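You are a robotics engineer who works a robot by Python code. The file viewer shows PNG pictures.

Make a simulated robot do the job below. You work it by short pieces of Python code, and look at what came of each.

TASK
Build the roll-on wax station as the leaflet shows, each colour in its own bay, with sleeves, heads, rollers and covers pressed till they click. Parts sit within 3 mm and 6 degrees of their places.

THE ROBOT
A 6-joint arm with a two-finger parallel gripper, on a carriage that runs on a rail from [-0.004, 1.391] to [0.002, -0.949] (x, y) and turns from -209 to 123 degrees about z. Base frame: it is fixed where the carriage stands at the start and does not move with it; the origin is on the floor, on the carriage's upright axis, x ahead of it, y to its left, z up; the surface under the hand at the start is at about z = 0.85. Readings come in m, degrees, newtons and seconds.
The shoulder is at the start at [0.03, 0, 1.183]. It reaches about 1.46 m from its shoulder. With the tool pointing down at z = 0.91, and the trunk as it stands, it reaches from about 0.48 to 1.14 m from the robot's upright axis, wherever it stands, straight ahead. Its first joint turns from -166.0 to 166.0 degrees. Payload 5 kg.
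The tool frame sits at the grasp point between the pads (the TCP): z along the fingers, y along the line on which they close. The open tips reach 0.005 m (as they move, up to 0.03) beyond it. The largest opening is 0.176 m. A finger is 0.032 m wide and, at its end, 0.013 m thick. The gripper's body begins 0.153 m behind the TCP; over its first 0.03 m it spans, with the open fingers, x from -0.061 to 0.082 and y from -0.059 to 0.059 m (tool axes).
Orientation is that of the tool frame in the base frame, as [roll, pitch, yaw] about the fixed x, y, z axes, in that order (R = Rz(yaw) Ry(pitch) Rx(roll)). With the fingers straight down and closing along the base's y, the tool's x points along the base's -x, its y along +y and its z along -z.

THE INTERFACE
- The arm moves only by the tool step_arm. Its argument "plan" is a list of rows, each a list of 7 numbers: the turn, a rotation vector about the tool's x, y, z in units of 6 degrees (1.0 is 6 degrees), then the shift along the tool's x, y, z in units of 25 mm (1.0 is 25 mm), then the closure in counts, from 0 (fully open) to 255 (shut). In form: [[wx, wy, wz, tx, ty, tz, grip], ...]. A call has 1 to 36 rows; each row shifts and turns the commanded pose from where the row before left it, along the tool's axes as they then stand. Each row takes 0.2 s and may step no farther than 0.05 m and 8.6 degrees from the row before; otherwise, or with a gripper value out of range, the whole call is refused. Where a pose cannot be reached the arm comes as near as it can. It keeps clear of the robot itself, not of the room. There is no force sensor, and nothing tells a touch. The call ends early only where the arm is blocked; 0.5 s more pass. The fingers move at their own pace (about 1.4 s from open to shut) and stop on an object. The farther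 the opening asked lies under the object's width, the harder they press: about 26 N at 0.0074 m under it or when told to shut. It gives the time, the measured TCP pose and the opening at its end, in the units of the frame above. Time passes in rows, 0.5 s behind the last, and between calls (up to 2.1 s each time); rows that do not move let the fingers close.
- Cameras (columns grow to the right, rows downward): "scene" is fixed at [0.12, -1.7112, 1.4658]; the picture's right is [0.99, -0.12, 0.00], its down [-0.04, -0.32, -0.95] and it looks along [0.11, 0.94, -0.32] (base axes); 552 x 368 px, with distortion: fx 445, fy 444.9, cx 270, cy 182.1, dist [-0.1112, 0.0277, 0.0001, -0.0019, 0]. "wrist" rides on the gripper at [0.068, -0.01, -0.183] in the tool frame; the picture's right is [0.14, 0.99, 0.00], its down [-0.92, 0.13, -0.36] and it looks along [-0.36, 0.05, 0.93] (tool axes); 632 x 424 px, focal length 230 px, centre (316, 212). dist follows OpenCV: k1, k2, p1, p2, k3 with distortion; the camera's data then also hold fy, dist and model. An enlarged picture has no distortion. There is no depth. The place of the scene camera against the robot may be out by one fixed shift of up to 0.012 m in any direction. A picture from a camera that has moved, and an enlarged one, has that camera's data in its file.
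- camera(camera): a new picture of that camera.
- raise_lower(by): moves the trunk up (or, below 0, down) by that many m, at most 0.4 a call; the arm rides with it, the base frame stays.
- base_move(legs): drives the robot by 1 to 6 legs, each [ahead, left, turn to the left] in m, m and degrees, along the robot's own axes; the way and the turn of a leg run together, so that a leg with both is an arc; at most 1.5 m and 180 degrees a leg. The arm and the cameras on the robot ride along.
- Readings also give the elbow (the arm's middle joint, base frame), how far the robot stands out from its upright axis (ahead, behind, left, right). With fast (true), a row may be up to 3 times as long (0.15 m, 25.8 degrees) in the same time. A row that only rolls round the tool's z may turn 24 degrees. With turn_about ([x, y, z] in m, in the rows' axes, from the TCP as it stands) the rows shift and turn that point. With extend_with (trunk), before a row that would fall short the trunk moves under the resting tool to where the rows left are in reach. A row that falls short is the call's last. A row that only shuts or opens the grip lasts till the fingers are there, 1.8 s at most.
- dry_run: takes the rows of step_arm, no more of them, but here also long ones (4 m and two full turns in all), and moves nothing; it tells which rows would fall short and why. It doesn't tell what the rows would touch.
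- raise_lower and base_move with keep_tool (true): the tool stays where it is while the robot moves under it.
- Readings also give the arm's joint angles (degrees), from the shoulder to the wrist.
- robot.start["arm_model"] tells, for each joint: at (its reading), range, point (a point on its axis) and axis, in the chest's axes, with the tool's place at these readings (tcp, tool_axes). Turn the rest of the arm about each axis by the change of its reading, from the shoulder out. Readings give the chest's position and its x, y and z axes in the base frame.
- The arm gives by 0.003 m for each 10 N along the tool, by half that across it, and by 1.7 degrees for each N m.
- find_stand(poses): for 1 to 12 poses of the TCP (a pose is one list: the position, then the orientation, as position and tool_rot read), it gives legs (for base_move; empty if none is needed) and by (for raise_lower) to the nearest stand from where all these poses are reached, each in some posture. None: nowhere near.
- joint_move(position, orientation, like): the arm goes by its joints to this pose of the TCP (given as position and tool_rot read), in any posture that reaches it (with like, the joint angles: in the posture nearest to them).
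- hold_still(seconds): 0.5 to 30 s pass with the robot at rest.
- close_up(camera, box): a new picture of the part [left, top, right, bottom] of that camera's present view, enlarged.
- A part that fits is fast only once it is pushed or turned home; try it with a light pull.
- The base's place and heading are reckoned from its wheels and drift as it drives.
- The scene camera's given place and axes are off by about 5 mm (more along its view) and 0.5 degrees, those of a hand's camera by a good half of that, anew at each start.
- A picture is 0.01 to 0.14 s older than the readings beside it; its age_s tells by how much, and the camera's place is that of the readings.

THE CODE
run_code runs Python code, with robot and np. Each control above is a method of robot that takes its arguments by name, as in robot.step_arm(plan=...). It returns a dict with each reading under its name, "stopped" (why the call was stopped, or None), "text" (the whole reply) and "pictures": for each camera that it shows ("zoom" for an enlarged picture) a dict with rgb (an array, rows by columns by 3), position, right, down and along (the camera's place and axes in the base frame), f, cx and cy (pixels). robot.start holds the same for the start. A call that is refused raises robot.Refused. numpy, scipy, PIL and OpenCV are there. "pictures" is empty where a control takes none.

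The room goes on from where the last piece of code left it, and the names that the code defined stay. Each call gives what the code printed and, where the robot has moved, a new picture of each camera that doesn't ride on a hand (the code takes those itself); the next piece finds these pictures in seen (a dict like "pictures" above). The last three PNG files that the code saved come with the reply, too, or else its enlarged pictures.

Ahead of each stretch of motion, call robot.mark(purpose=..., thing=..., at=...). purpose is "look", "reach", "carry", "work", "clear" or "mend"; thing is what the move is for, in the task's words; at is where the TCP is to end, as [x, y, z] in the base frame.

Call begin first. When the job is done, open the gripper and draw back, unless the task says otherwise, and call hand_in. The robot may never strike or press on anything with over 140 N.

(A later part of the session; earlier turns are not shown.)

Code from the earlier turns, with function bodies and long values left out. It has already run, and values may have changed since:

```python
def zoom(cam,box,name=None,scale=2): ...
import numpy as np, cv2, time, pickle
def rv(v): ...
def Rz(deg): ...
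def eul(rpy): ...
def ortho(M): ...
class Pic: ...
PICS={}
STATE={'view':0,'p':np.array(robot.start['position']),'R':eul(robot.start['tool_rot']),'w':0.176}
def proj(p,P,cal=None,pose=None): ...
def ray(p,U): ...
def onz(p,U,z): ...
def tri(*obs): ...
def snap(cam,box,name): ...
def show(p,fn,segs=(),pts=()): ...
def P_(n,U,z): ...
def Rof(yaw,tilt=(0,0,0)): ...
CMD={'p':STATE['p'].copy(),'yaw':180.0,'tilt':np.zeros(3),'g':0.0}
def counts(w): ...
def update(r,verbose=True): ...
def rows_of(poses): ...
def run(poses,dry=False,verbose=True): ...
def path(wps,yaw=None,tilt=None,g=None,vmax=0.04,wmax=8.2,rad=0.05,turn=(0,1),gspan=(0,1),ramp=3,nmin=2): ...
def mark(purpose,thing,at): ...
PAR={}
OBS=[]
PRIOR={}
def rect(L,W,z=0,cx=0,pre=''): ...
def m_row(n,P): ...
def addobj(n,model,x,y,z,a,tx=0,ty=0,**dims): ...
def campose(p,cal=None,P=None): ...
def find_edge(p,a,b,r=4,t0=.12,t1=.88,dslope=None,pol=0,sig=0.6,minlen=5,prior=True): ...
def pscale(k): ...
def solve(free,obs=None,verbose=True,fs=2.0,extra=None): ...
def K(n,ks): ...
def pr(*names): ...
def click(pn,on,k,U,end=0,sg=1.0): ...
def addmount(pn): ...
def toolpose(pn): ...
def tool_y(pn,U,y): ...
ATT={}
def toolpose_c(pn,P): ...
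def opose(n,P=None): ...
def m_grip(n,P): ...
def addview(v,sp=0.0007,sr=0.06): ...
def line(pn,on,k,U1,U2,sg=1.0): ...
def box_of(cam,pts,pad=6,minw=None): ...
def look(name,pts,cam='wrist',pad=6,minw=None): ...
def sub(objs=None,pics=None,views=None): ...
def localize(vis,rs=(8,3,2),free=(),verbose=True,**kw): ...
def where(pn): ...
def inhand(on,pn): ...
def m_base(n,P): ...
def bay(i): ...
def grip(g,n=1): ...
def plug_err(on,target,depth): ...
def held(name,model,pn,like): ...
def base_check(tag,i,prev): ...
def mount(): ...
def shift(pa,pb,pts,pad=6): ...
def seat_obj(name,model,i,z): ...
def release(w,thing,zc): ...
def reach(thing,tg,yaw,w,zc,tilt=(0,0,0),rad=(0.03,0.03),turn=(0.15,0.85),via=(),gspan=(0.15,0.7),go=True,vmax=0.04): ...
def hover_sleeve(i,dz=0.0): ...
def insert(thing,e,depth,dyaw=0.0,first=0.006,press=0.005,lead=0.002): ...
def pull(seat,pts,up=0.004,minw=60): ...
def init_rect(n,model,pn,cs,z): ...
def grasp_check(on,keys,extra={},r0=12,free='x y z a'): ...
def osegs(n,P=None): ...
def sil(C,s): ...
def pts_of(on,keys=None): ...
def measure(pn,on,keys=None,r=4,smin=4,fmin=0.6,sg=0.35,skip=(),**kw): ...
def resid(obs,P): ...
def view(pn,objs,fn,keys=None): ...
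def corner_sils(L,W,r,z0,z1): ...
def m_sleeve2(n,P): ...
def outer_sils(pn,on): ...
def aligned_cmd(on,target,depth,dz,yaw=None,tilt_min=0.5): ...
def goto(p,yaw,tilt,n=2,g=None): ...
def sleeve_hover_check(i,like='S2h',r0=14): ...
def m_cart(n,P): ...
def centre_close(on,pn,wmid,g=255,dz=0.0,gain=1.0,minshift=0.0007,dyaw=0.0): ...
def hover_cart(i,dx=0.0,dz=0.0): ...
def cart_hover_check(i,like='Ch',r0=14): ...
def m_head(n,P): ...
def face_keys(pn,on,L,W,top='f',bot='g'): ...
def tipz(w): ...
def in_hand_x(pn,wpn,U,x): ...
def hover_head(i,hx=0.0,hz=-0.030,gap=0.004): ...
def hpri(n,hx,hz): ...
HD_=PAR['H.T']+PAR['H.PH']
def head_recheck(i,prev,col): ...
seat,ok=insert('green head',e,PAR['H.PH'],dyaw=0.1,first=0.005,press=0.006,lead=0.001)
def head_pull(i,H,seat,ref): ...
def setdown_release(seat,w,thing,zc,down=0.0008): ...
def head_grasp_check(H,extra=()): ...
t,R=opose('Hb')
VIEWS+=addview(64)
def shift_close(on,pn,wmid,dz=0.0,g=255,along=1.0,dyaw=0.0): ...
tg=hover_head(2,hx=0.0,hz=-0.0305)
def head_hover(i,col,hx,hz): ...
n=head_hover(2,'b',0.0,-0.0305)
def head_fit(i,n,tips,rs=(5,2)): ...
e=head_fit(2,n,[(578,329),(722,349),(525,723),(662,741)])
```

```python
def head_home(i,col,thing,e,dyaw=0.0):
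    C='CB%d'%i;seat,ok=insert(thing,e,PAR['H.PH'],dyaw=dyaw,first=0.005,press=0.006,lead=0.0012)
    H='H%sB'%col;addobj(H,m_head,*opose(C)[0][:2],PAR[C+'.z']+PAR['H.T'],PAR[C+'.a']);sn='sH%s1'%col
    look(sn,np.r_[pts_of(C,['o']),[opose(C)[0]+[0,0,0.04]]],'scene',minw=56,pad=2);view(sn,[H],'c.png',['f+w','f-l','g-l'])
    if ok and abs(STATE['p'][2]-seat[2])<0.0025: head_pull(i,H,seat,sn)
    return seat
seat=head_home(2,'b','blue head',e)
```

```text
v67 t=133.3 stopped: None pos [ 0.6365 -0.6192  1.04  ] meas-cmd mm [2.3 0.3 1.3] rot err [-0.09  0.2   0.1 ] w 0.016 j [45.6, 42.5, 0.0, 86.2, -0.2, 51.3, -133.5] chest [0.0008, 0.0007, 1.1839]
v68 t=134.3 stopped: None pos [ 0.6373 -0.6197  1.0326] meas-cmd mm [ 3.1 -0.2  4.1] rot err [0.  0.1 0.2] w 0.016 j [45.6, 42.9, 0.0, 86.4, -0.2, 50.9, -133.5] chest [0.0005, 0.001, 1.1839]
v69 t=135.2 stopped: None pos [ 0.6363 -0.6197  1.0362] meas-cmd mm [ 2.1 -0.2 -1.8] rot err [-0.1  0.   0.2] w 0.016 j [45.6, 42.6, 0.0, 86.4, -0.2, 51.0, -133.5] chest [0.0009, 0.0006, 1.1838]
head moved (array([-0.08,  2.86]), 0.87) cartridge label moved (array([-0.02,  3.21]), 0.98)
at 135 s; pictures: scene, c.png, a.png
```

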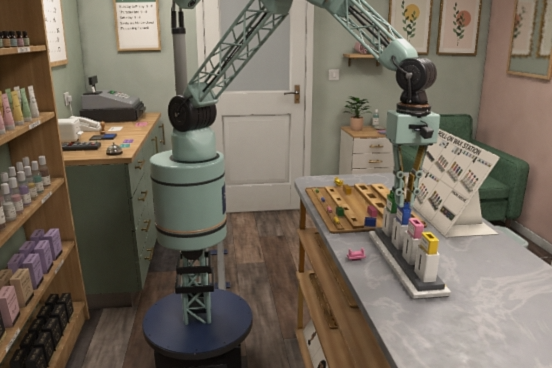

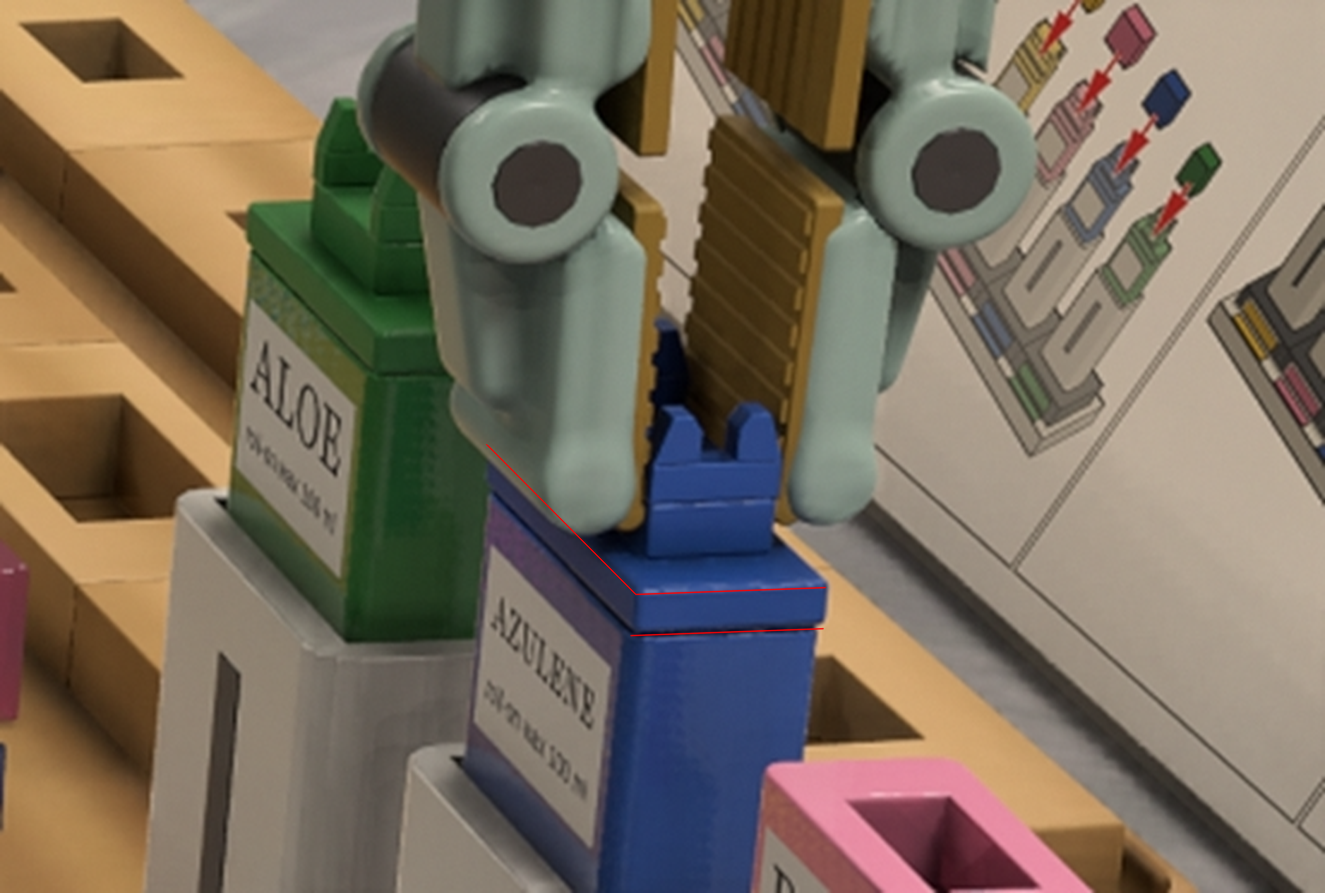

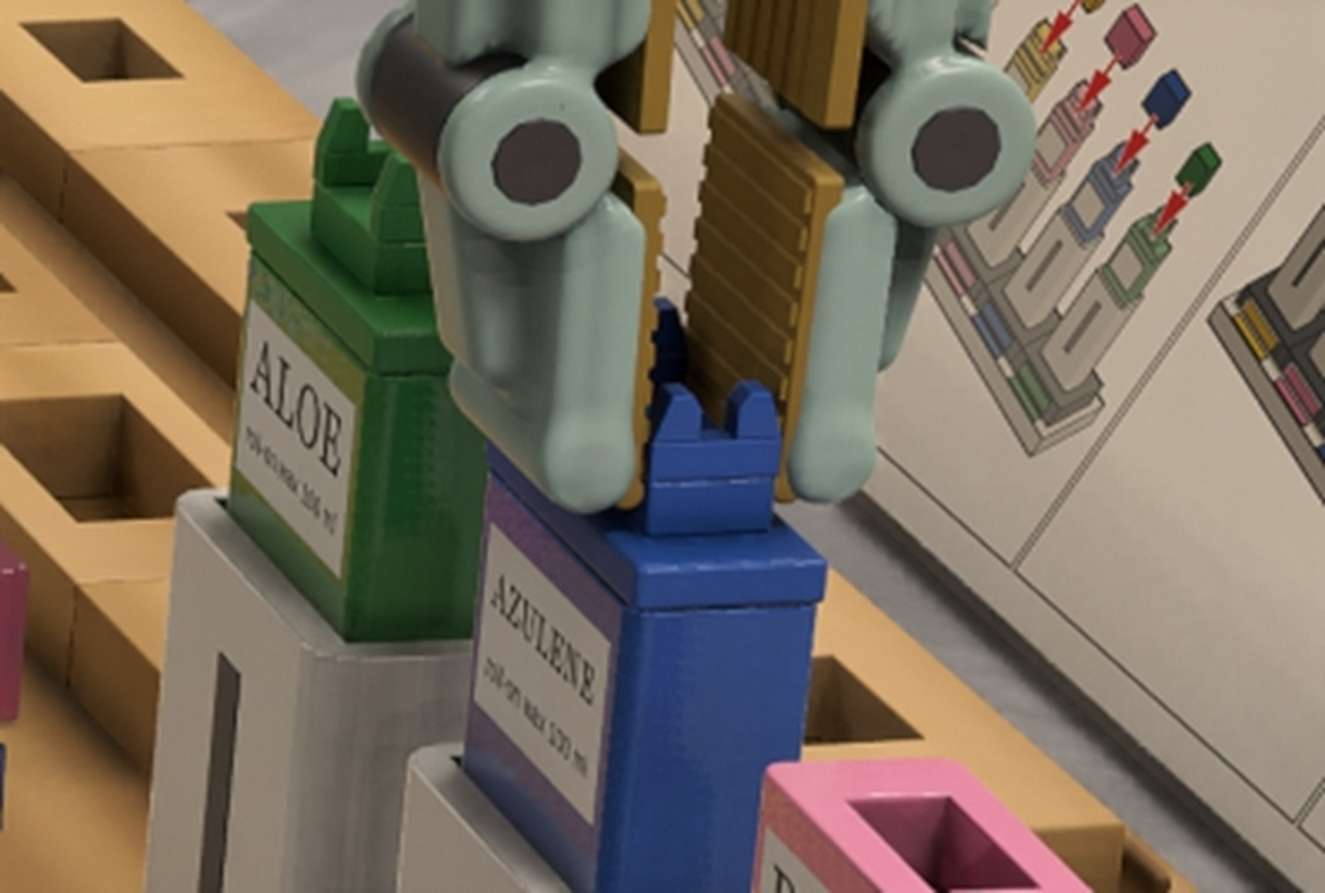

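```python
setdown_release(seat,0.034,'blue head',1.065,down=0.0012)
for rr in(4,2):measure('w56p','Hp',face_keys('w56p','Hp',.05,.024),r=rr);solve(K('Hp','x y z a'),sub(['Hp']),verbose=False)
pr('Hp')
t,R=opose('Hp');r=reach('pink head',t+[0,0,0.0012+tipz(0.034)]-np.array([0.0008,-0.0006,-0.0003]),180+PAR['Hp.a'],0.034,1.07,rad=(0.015,0.05),turn=(0.1,0.75))
head_grasp_check('Hp',[])
```

```text
v70 t=136.5 stopped: None pos [ 0.6353 -0.6193  1.0313] meas-cmd mm [ 1.1  0.2 -2. ] rot err [-0.1  0.1  0.2] w 0.0342 j [45.6, 42.9, 0.0, 86.5, -0.2, 50.8, -133.5] chest [0.0009, 0.0006, 1.1838]
Hp x=502.96(0.03) y=-624.40(0.02) z=865.79(0.06) a=2.08(0.09) tx=0.00 ty=0.00
v71 t=140.1 stopped: None pos [ 0.5042 -0.6253  0.8938] meas-cmd mm [ 2.  -1.5 -3.3] rot err [ 0.2  -0.09  0.42] w 0.0342 j [52.9, 45.8, 0.0, 102.1, 0.3, 32.2, -55.7] chest [0.001, 0.0005, 1.1838]
n 34 median px 0.53 rms 1.04 bad [('w56p', 'Hp', 'f-l', [2.3, 0.9])]
['f+w', 'f-w', 'g-l']
Hp x=502.92(0.02) y=-624.40(0.02) z=865.83(0.06) a=2.11(0.07) tx=0.00 ty=0.00
w71 tool [ 504.3 -625.2  893. ] minus cmd [ 2.1 -1.4 -4.1] rot [ 0.23 -0.05  0.32]
Hp in hand frame mm [  1.3  -0.7 -27.2] yaw 179.71 tilt [ 0.23 -0.06]
at 140 s; pictures: scene, b.png, a.png, c.png
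```

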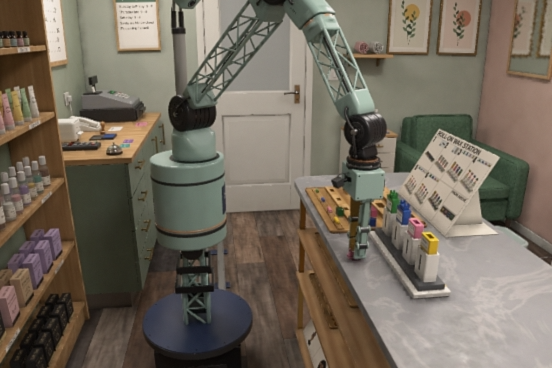

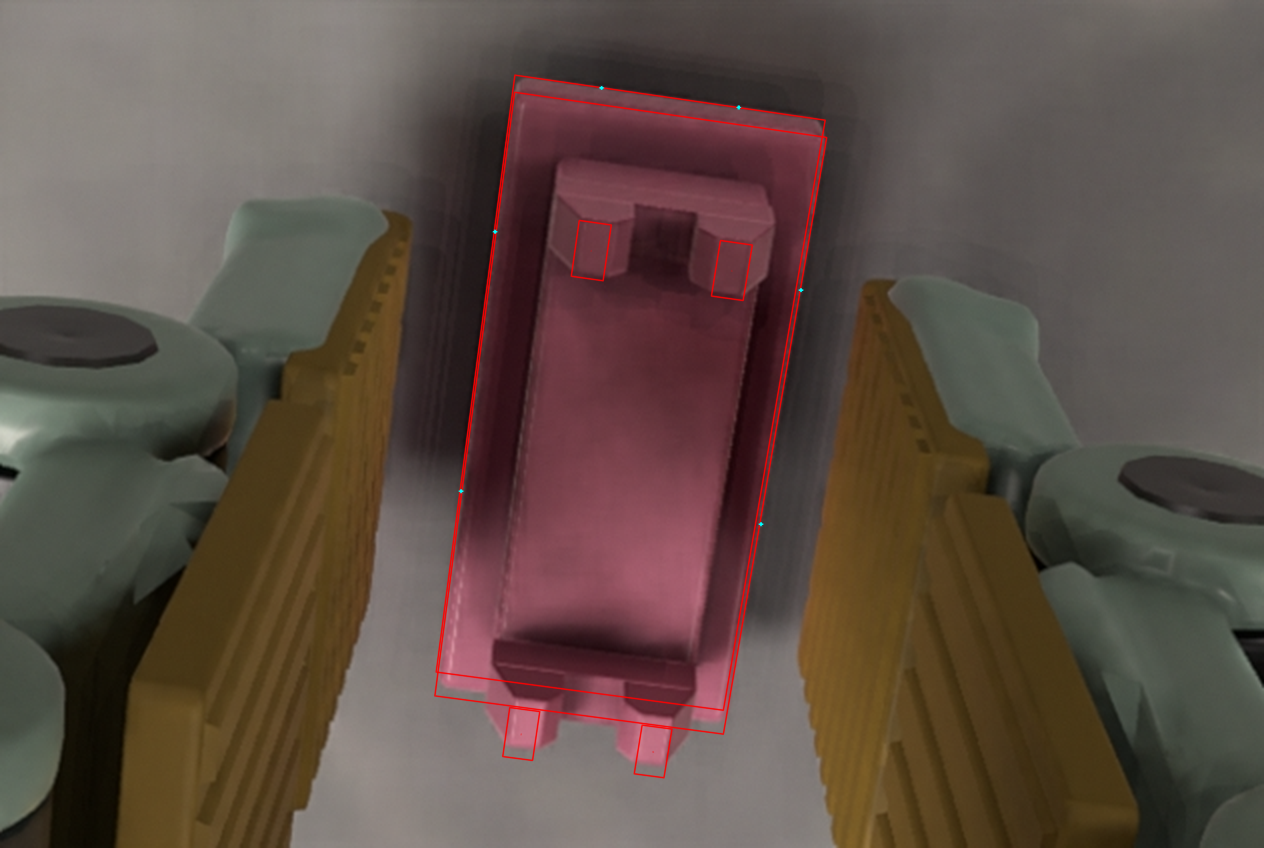

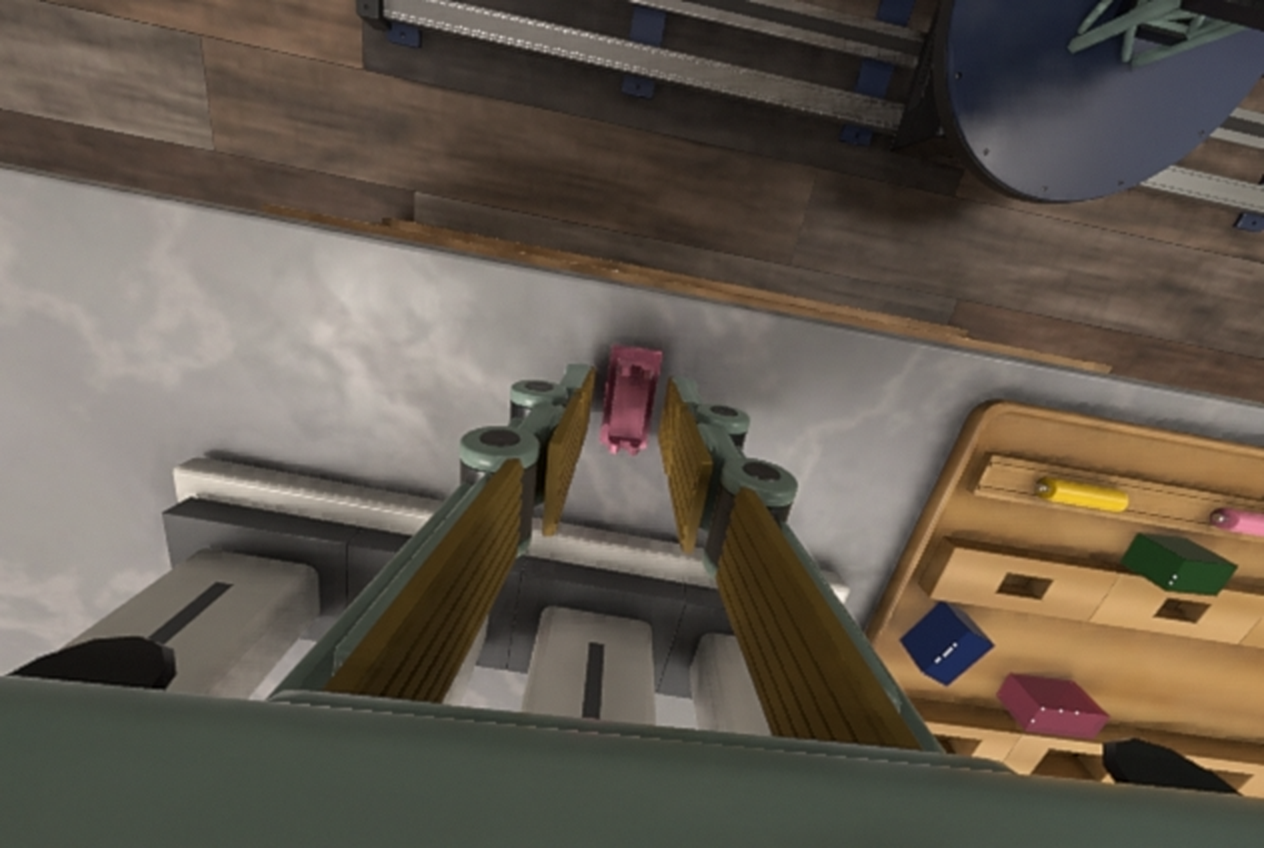

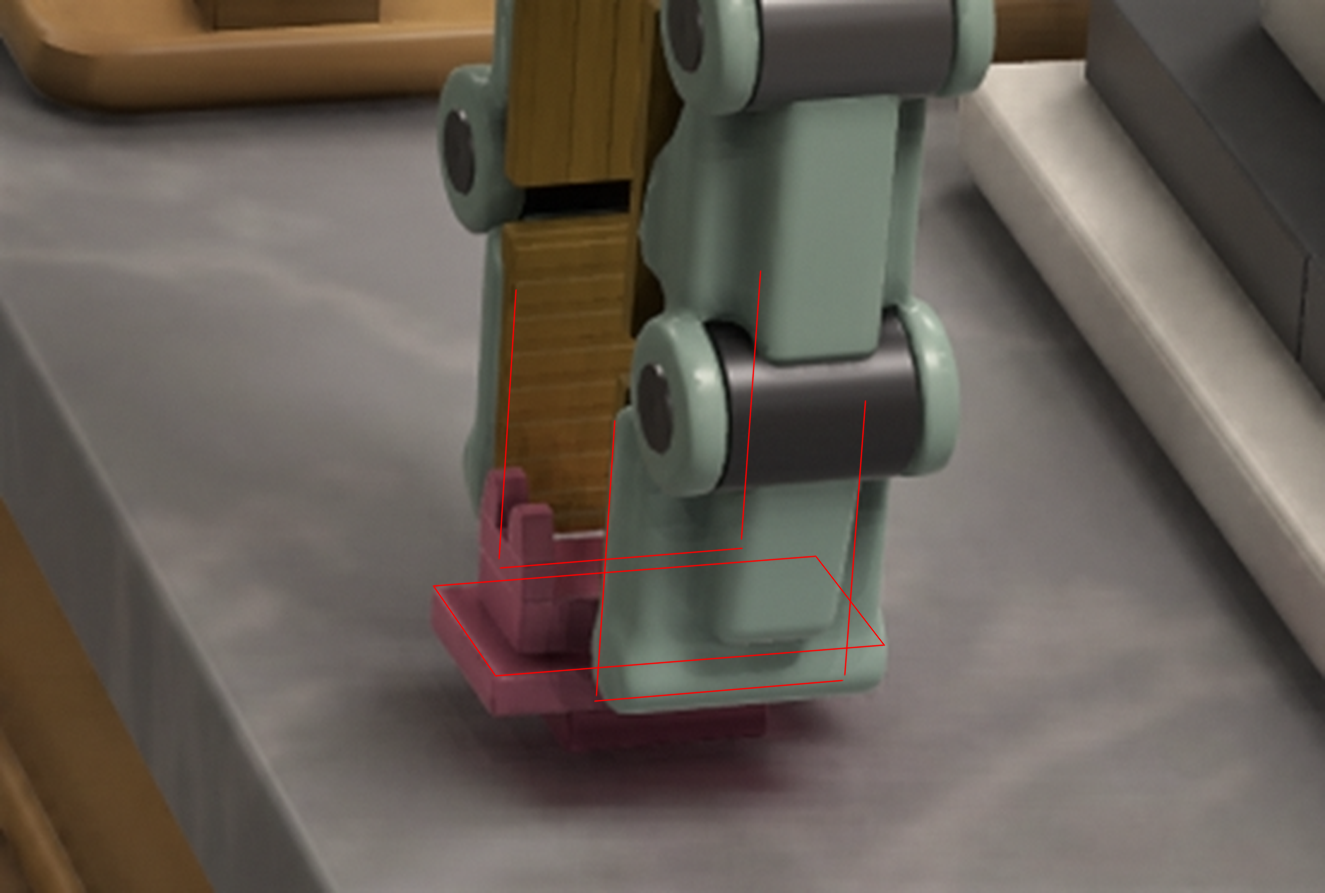

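```python
print(toolpose('w71')[0],CMD['p'])
for k,U in [('t--c',(592,249)),('t-+c',(731,268)),('t+-c',(523,723)),('t++c',(654,739))]: click('w71a','Hp',k,U,sg=0.8)
line('w71a','Hp','f+l',(445,686),(720,722),0.7)
addobj('G71',m_grip,0,0,0,0,w=0.0342,tip=0.0303);ATT['G71']='w71'
for k,U in [('dlLf',(654,408)),('dlRf',(459,152))]: click('s71a','G71',k,U,sg=1.0)
snap('wrist',[480,230,632,345],'w71r');snap('wrist',[440,290,560,375],'w71c')
fv=addview(71,sp=0.002);print(measure('w71r','rowH',['h0','h1'],r=8))
solve(fv,sub(views=[71])+sub(pics=['s71a']),fs=8);print(measure('w71r','rowH',['h0','h1'],r=3));solve(fv,sub(views=[71])+sub(pics=['s71a']));where('w71');inhand('Hp','w71')
view('w71a',['Hp'],'b.png',['f','g','t']);view('s71a',['Hp','G71'],'c.png',['f','tip','side'])
```

```text
[ 0.5037 -0.6248  0.8955] [ 0.5022 -0.6238  0.8971]
['h0+w', 'h0-w', 'h1+w', 'h1-w']
n 14 median px 0.31 rms 0.88 bad [('w71a', 'Hp', 'f+w', [2.0, 1.8]), ('w71a', 'Hp', 'f-w', [1.7, 1.6])]
['h0+w', 'h0-l', 'h0-w', 'h0+l', 'h1+w', 'h1-l', 'h1-w', 'h1+l']
n 18 median px 0.28 rms 0.73 bad [('w71a', 'Hp', 'f+w', [2.2, 2.0]), ('w71a', 'Hp', 'f-w', [1.8, 1.6])]
w71 tool [ 503.4 -625.4  896.9] minus cmd [ 1.3 -1.6 -0.2] rot [ 0.27 -0.07  0.33]
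Hp in hand frame mm [  0.5  -0.9 -31.1] yaw 179.70 tilt [ 0.27 -0.08]
at 140 s; pictures: b.png, c.png
```

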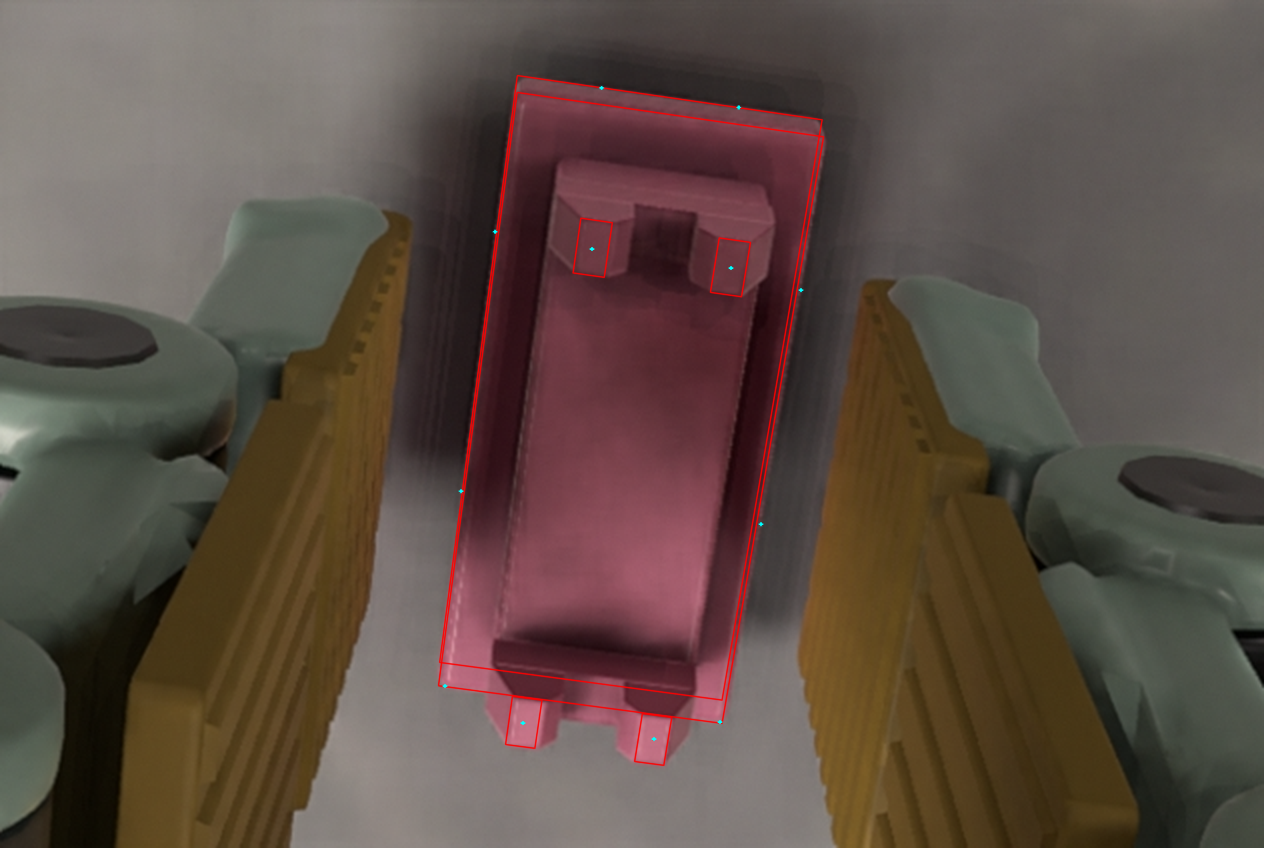

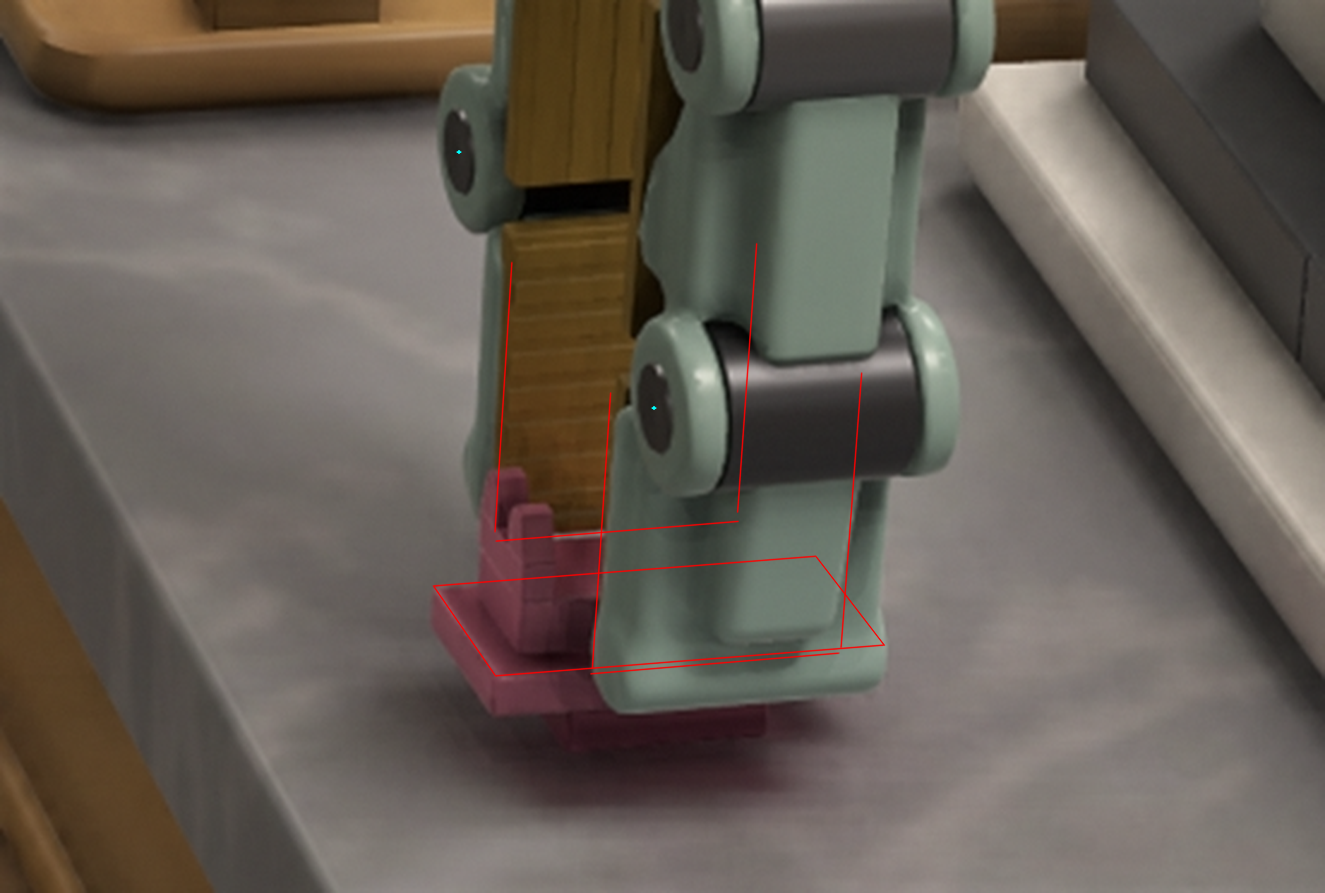

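```python
VIEWS+=addview(71,sp=0.001)
def addview(v,sp=0.001,sr=0.07):
    for k in range(6): PAR.setdefault('v%d.%d'%(v,k),0.0);PRIOR['v%d.%d'%(v,k)]=(0,np.radians(sr) if k<3 else sp)
    return K('v%d'%v,'0 1 2 3 4 5')
r=shift_close('Hp','w71',0.022,dz=-0.0011,along=0.0)
tg=hover_head(1,hx=0.0005,hz=-0.030,gap=0.0042);r=reach('pink head',tg,267.95,None,1.085,rad=(0.04,0.02),turn=(0.15,0.85))
n=head_hover(1,'p',0.0005,-0.030)
```

```text
v72 t=141.0 stopped: None pos [ 0.5033 -0.6243  0.8948] meas-cmd mm [ 1.2 -1.5 -1.2] rot err [ 0.2  -0.09  0.42] w 0.016 j [52.9, 45.8, 0.0, 102.2, 0.3, 32.0, -55.6] chest [0.0009, 0.0006, 1.1838]
v73 t=144.8 stopped: None pos [ 0.6333 -0.7068  1.0449] meas-cmd mm [ 1.2  0.2 -0.9] rot err [-0.1   0.1   0.35] w 0.016 j [49.5, 47.3, 0.0, 74.8, -0.1, 58.0, -137.7] chest [0.0009, 0.0007, 1.1838]
at 145 s; pictures: scene, a.png, c.png
```

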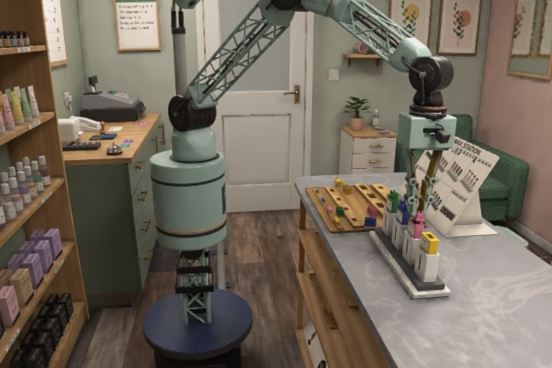

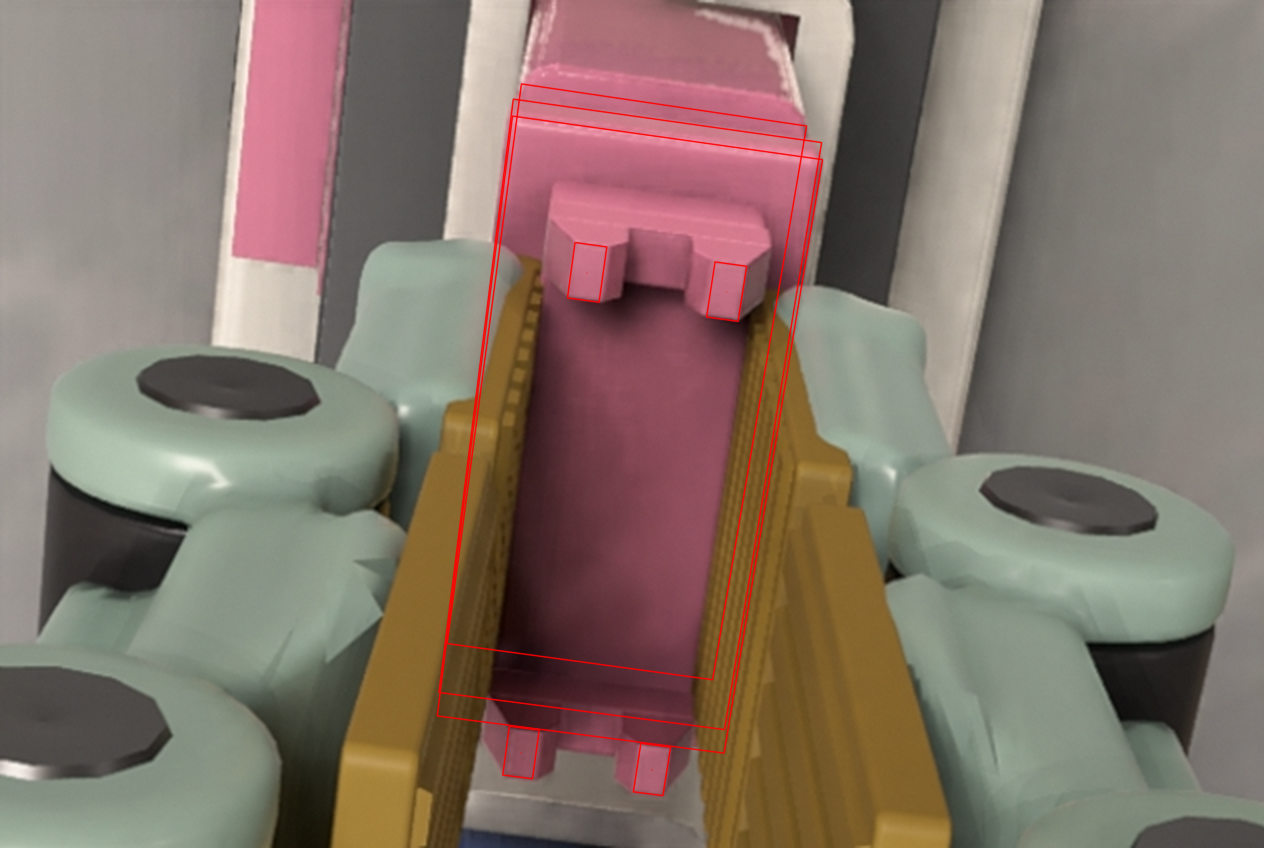

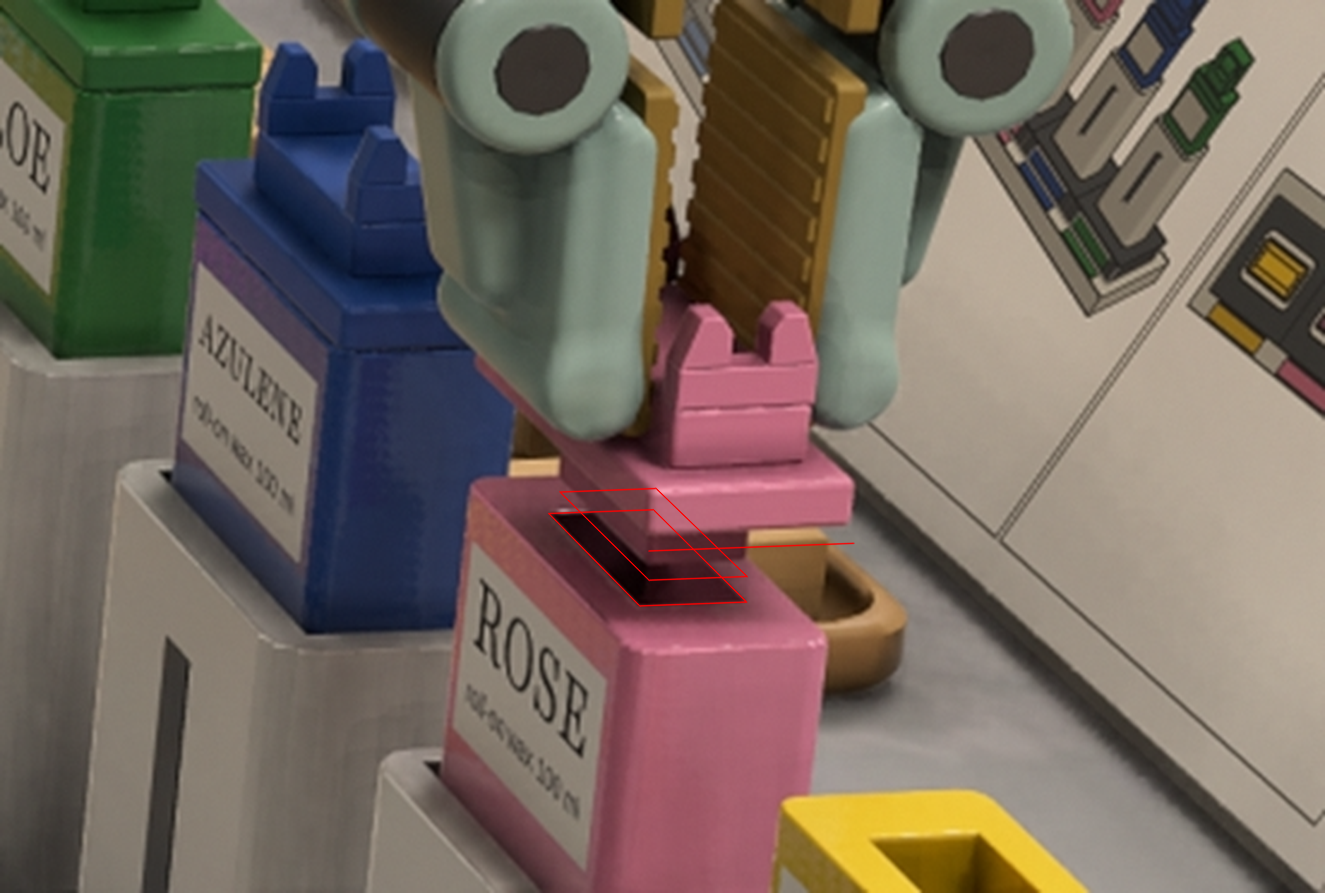

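```python
addview(73);PAR['v73.5']=0.0015;PAR['v73.4']=0.001
e=head_fit(1,n,[(588,273),(727,291),(522,753),(651,769)],rs=(6,3,2))
```

```text
n 6 median px 0.03 rms 0.05 bad []
v73 0=0.60(0.76) 1=-0.06(1.18) 2=-0.11(1.19) 3=0.20(0.50) 4=1.43(0.25) 5=0.68(0.41)
['i+w', 'i-w', 'i+l']
['i+w', 'i-l']
n 27 median px 0.09 rms 0.27 bad []
['g+l', 'f-w', 'g+l', 'v+w', 'q+w'] [('s73a', 'Hp73', 'g+l', [0.2, -1.3])]
Hp73 x=0.72(0.07) y=-0.00(0.06) z=-29.45(0.28) a=-0.04(0.14) tx=0.07(0.20) ty=-0.14(0.20)
CB1 x=633.47(0.08) y=-708.13(0.08) z=997.02(0.07) a=87.90(0.22) tx=0.00 ty=0.00
CB0 x=630.30(0.08) y=-796.59(0.09) z=996.96(0.07) a=88.45(0.23) tx=0.00 ty=0.00
w73 tool [ 633.5 -707.3 1046.2] minus cmd [ 1.4 -0.3  0.4] rot [0.   0.07 0.31]
lower end minus target mm [-0.02  0.07  5.18] yaw 88.23 tilt [-0.14  0.01]
at 145 s; pictures: a.png, c.png
```

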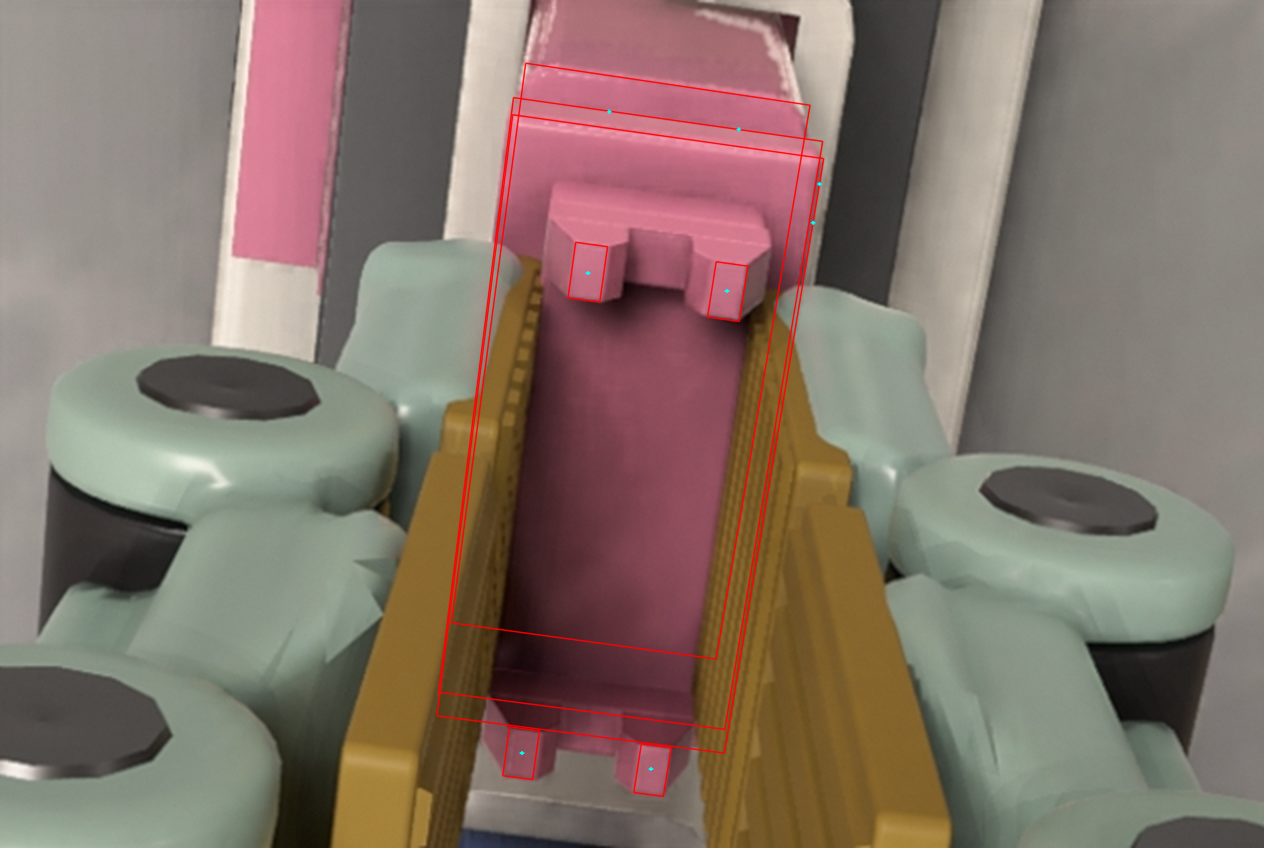

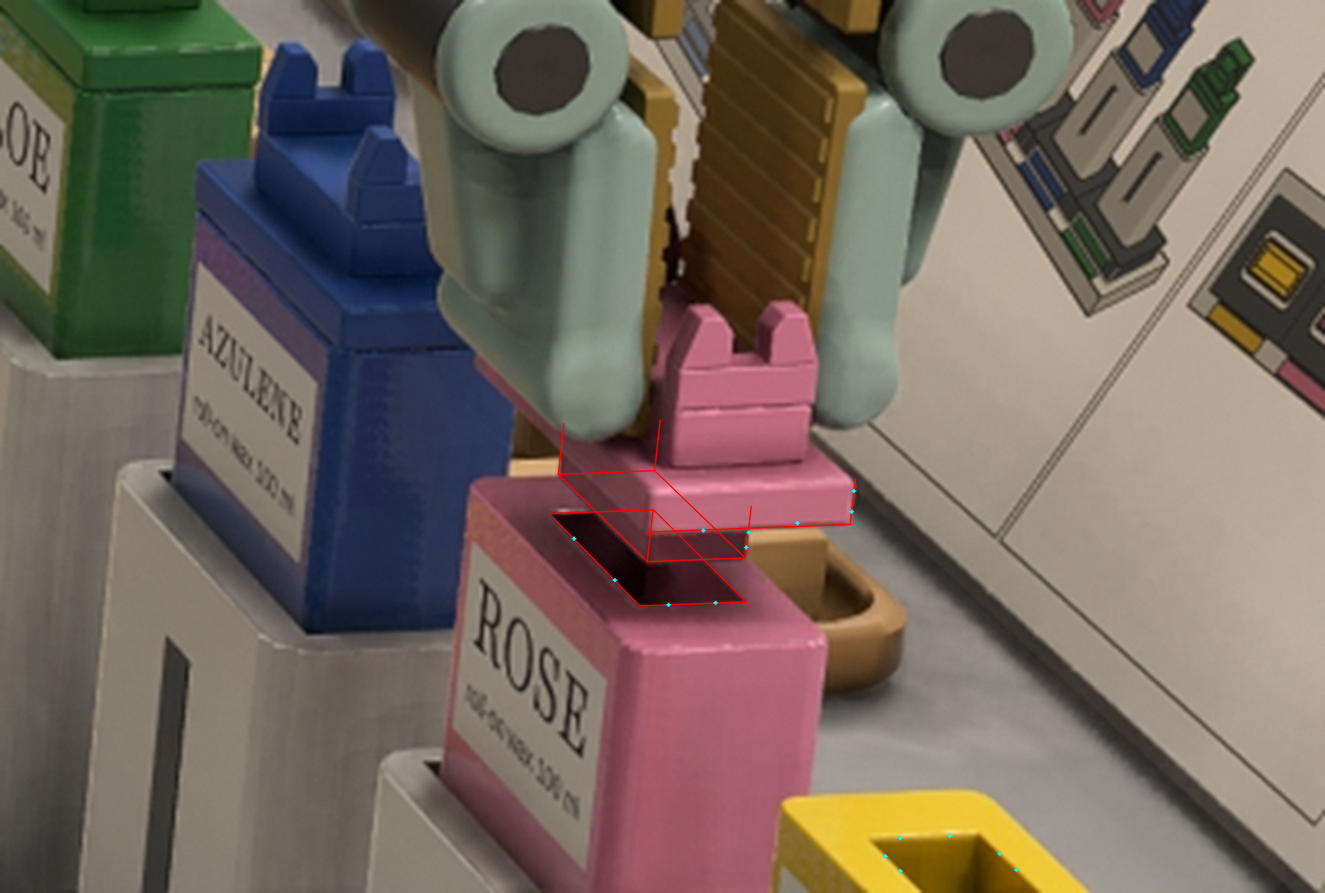

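```python
seat=head_home(1,'p','pink head',e,dyaw=-0.2)
```

```text
v74 t=145.9 stopped: None pos [ 0.6341 -0.7068  1.0376] meas-cmd mm [2.  0.3 2. ] rot err [-0.09  0.2   0.45] w 0.016 j [49.5, 47.7, 0.0, 74.9, -0.1, 57.5, -137.6] chest [0.0006, 0.0009, 1.1839]
v75 t=146.9 stopped: None pos [ 0.6332 -0.7061  1.0314] meas-cmd mm [1.1 1.  5.9] rot err [0.01 0.2  0.45] w 0.016 j [49.5, 48.1, 0.0, 75.0, -0.1, 57.1, -137.7] chest [0.0004, 0.0011, 1.1839]
v76 t=147.9 stopped: None pos [ 0.6342 -0.7071  1.0335] meas-cmd mm [ 2.1  0.  -1.5] rot err [0.01 0.2  0.45] w 0.016 j [49.5, 47.9, 0.0, 75.1, -0.1, 57.2, -137.6] chest [0.0009, 0.0006, 1.1837]
head moved (array([0. , 1.1]), 0.89) cartridge label moved (array([0.06, 1.09]), 0.9)
at 148 s; pictures: scene, c.png, a.png
```

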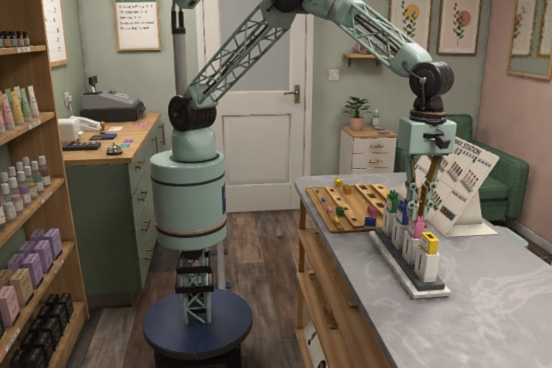

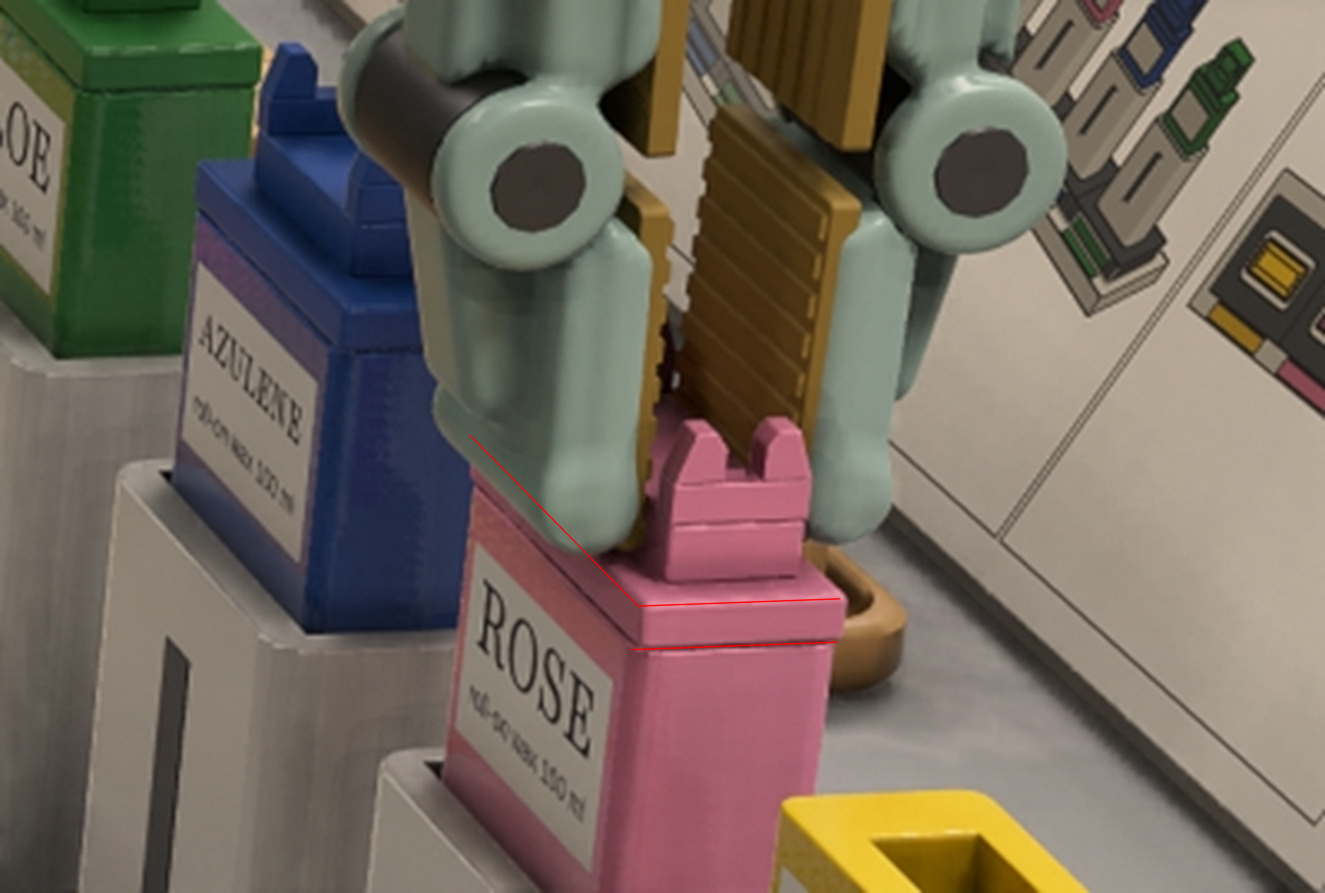

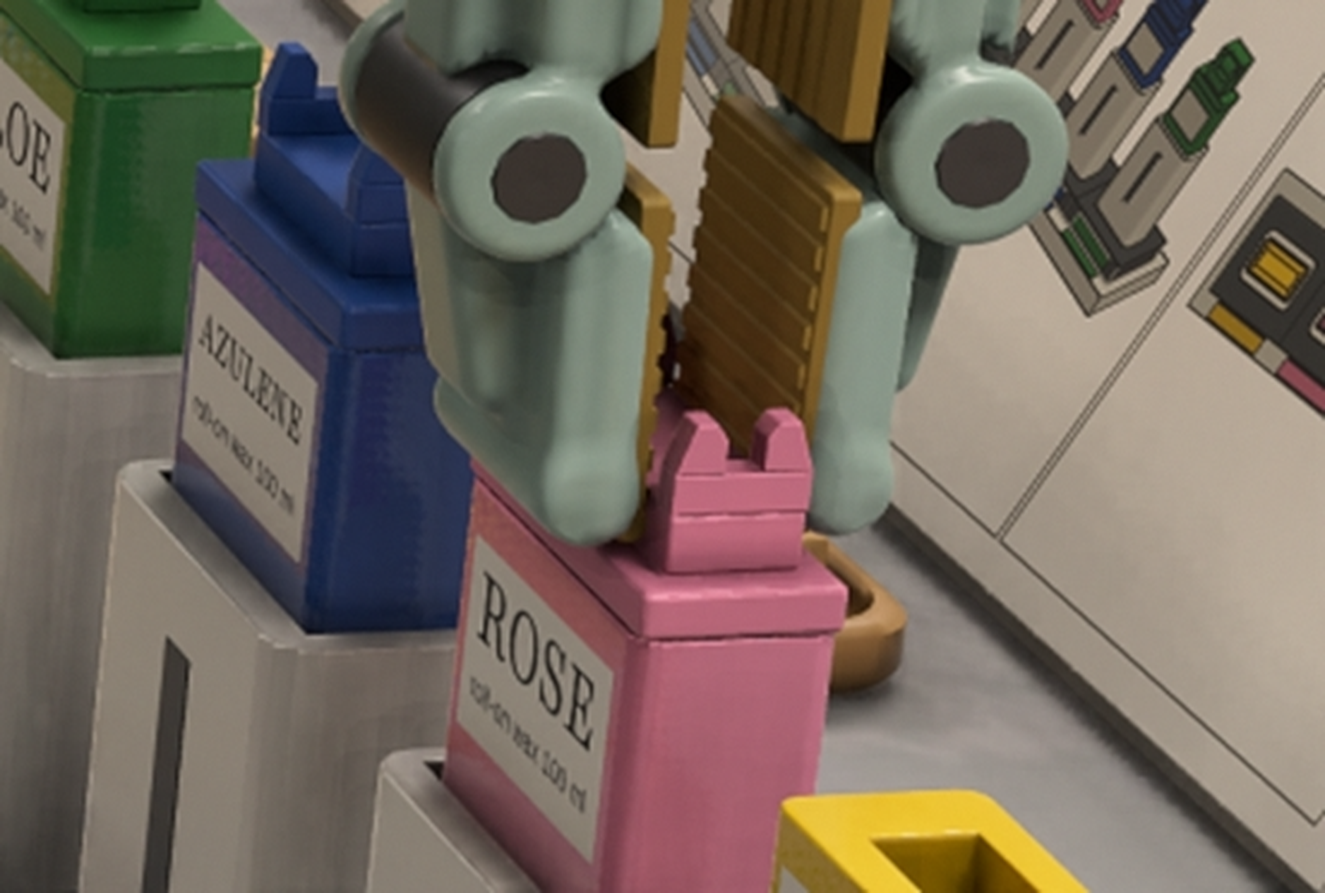

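```python
import inspect
setdown_release(seat,0.034,'pink head',1.065,down=0.0008)
t,_=opose('Hy');print(t,PAR['Hy.a'])
tg=t+[0,0,0.0012+tipz(0.034)]-np.array([0.0005,-0.0003,0])
pl=reach('yellow head',tg,180+PAR['Hy.a'],0.034,1.075,rad=(0.015,0.1),go=False)
print(len(pl),run(pl,dry=True))
for q in pl: print(np.round(q[0],3),round(q[1],1))
```

```text
v77 t=149.1 stopped: None pos [ 0.6326 -0.7068  1.0286] meas-cmd mm [ 0.5  0.3 -2.1] rot err [0.01 0.2  0.45] w 0.0347 j [49.5, 48.1, 0.0, 75.2, -0.1, 56.8, -137.7] chest [0.001, 0.0006, 1.1838]
[0.6262 0.0184 0.866 ] 102.50797789780803
25 every row is in reach
[ 0.632 -0.707  1.044] 267.8
[ 0.632 -0.705  1.07 ] 267.8
[ 0.632 -0.667  1.075] 267.8
[ 0.631 -0.628  1.075] 267.8
[ 0.631 -0.588  1.075] 267.8
[ 0.631 -0.549  1.075] 268.3
[ 0.63  -0.51   1.075] 269.2
[ 0.63  -0.47   1.075] 270.3
[ 0.63  -0.431  1.075] 271.4
[ 0.629 -0.392  1.075] 272.4
[ 0.629 -0.352  1.075] 273.5
[ 0.629 -0.313  1.075] 274.6
[ 0.628 -0.274  1.075] 275.7
[ 0.628 -0.234  1.075] 276.7
[ 0.628 -0.195  1.075] 277.8
[ 0.627 -0.156  1.075] 278.9
[ 0.627 -0.116  1.075] 280.0
[ 0.627 -0.077  1.075] 281.1
[ 0.626 -0.038  1.069] 282.0
[ 0.626 -0.005  1.049] 282.4
[0.626 0.014 1.015] 282.5
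[0.626 0.019 0.976] 282.5
[0.626 0.019 0.936] 282.5
[0.626 0.019 0.91 ] 282.5
[0.626 0.019 0.897] 282.5
at 149 s; pictures: scene
```

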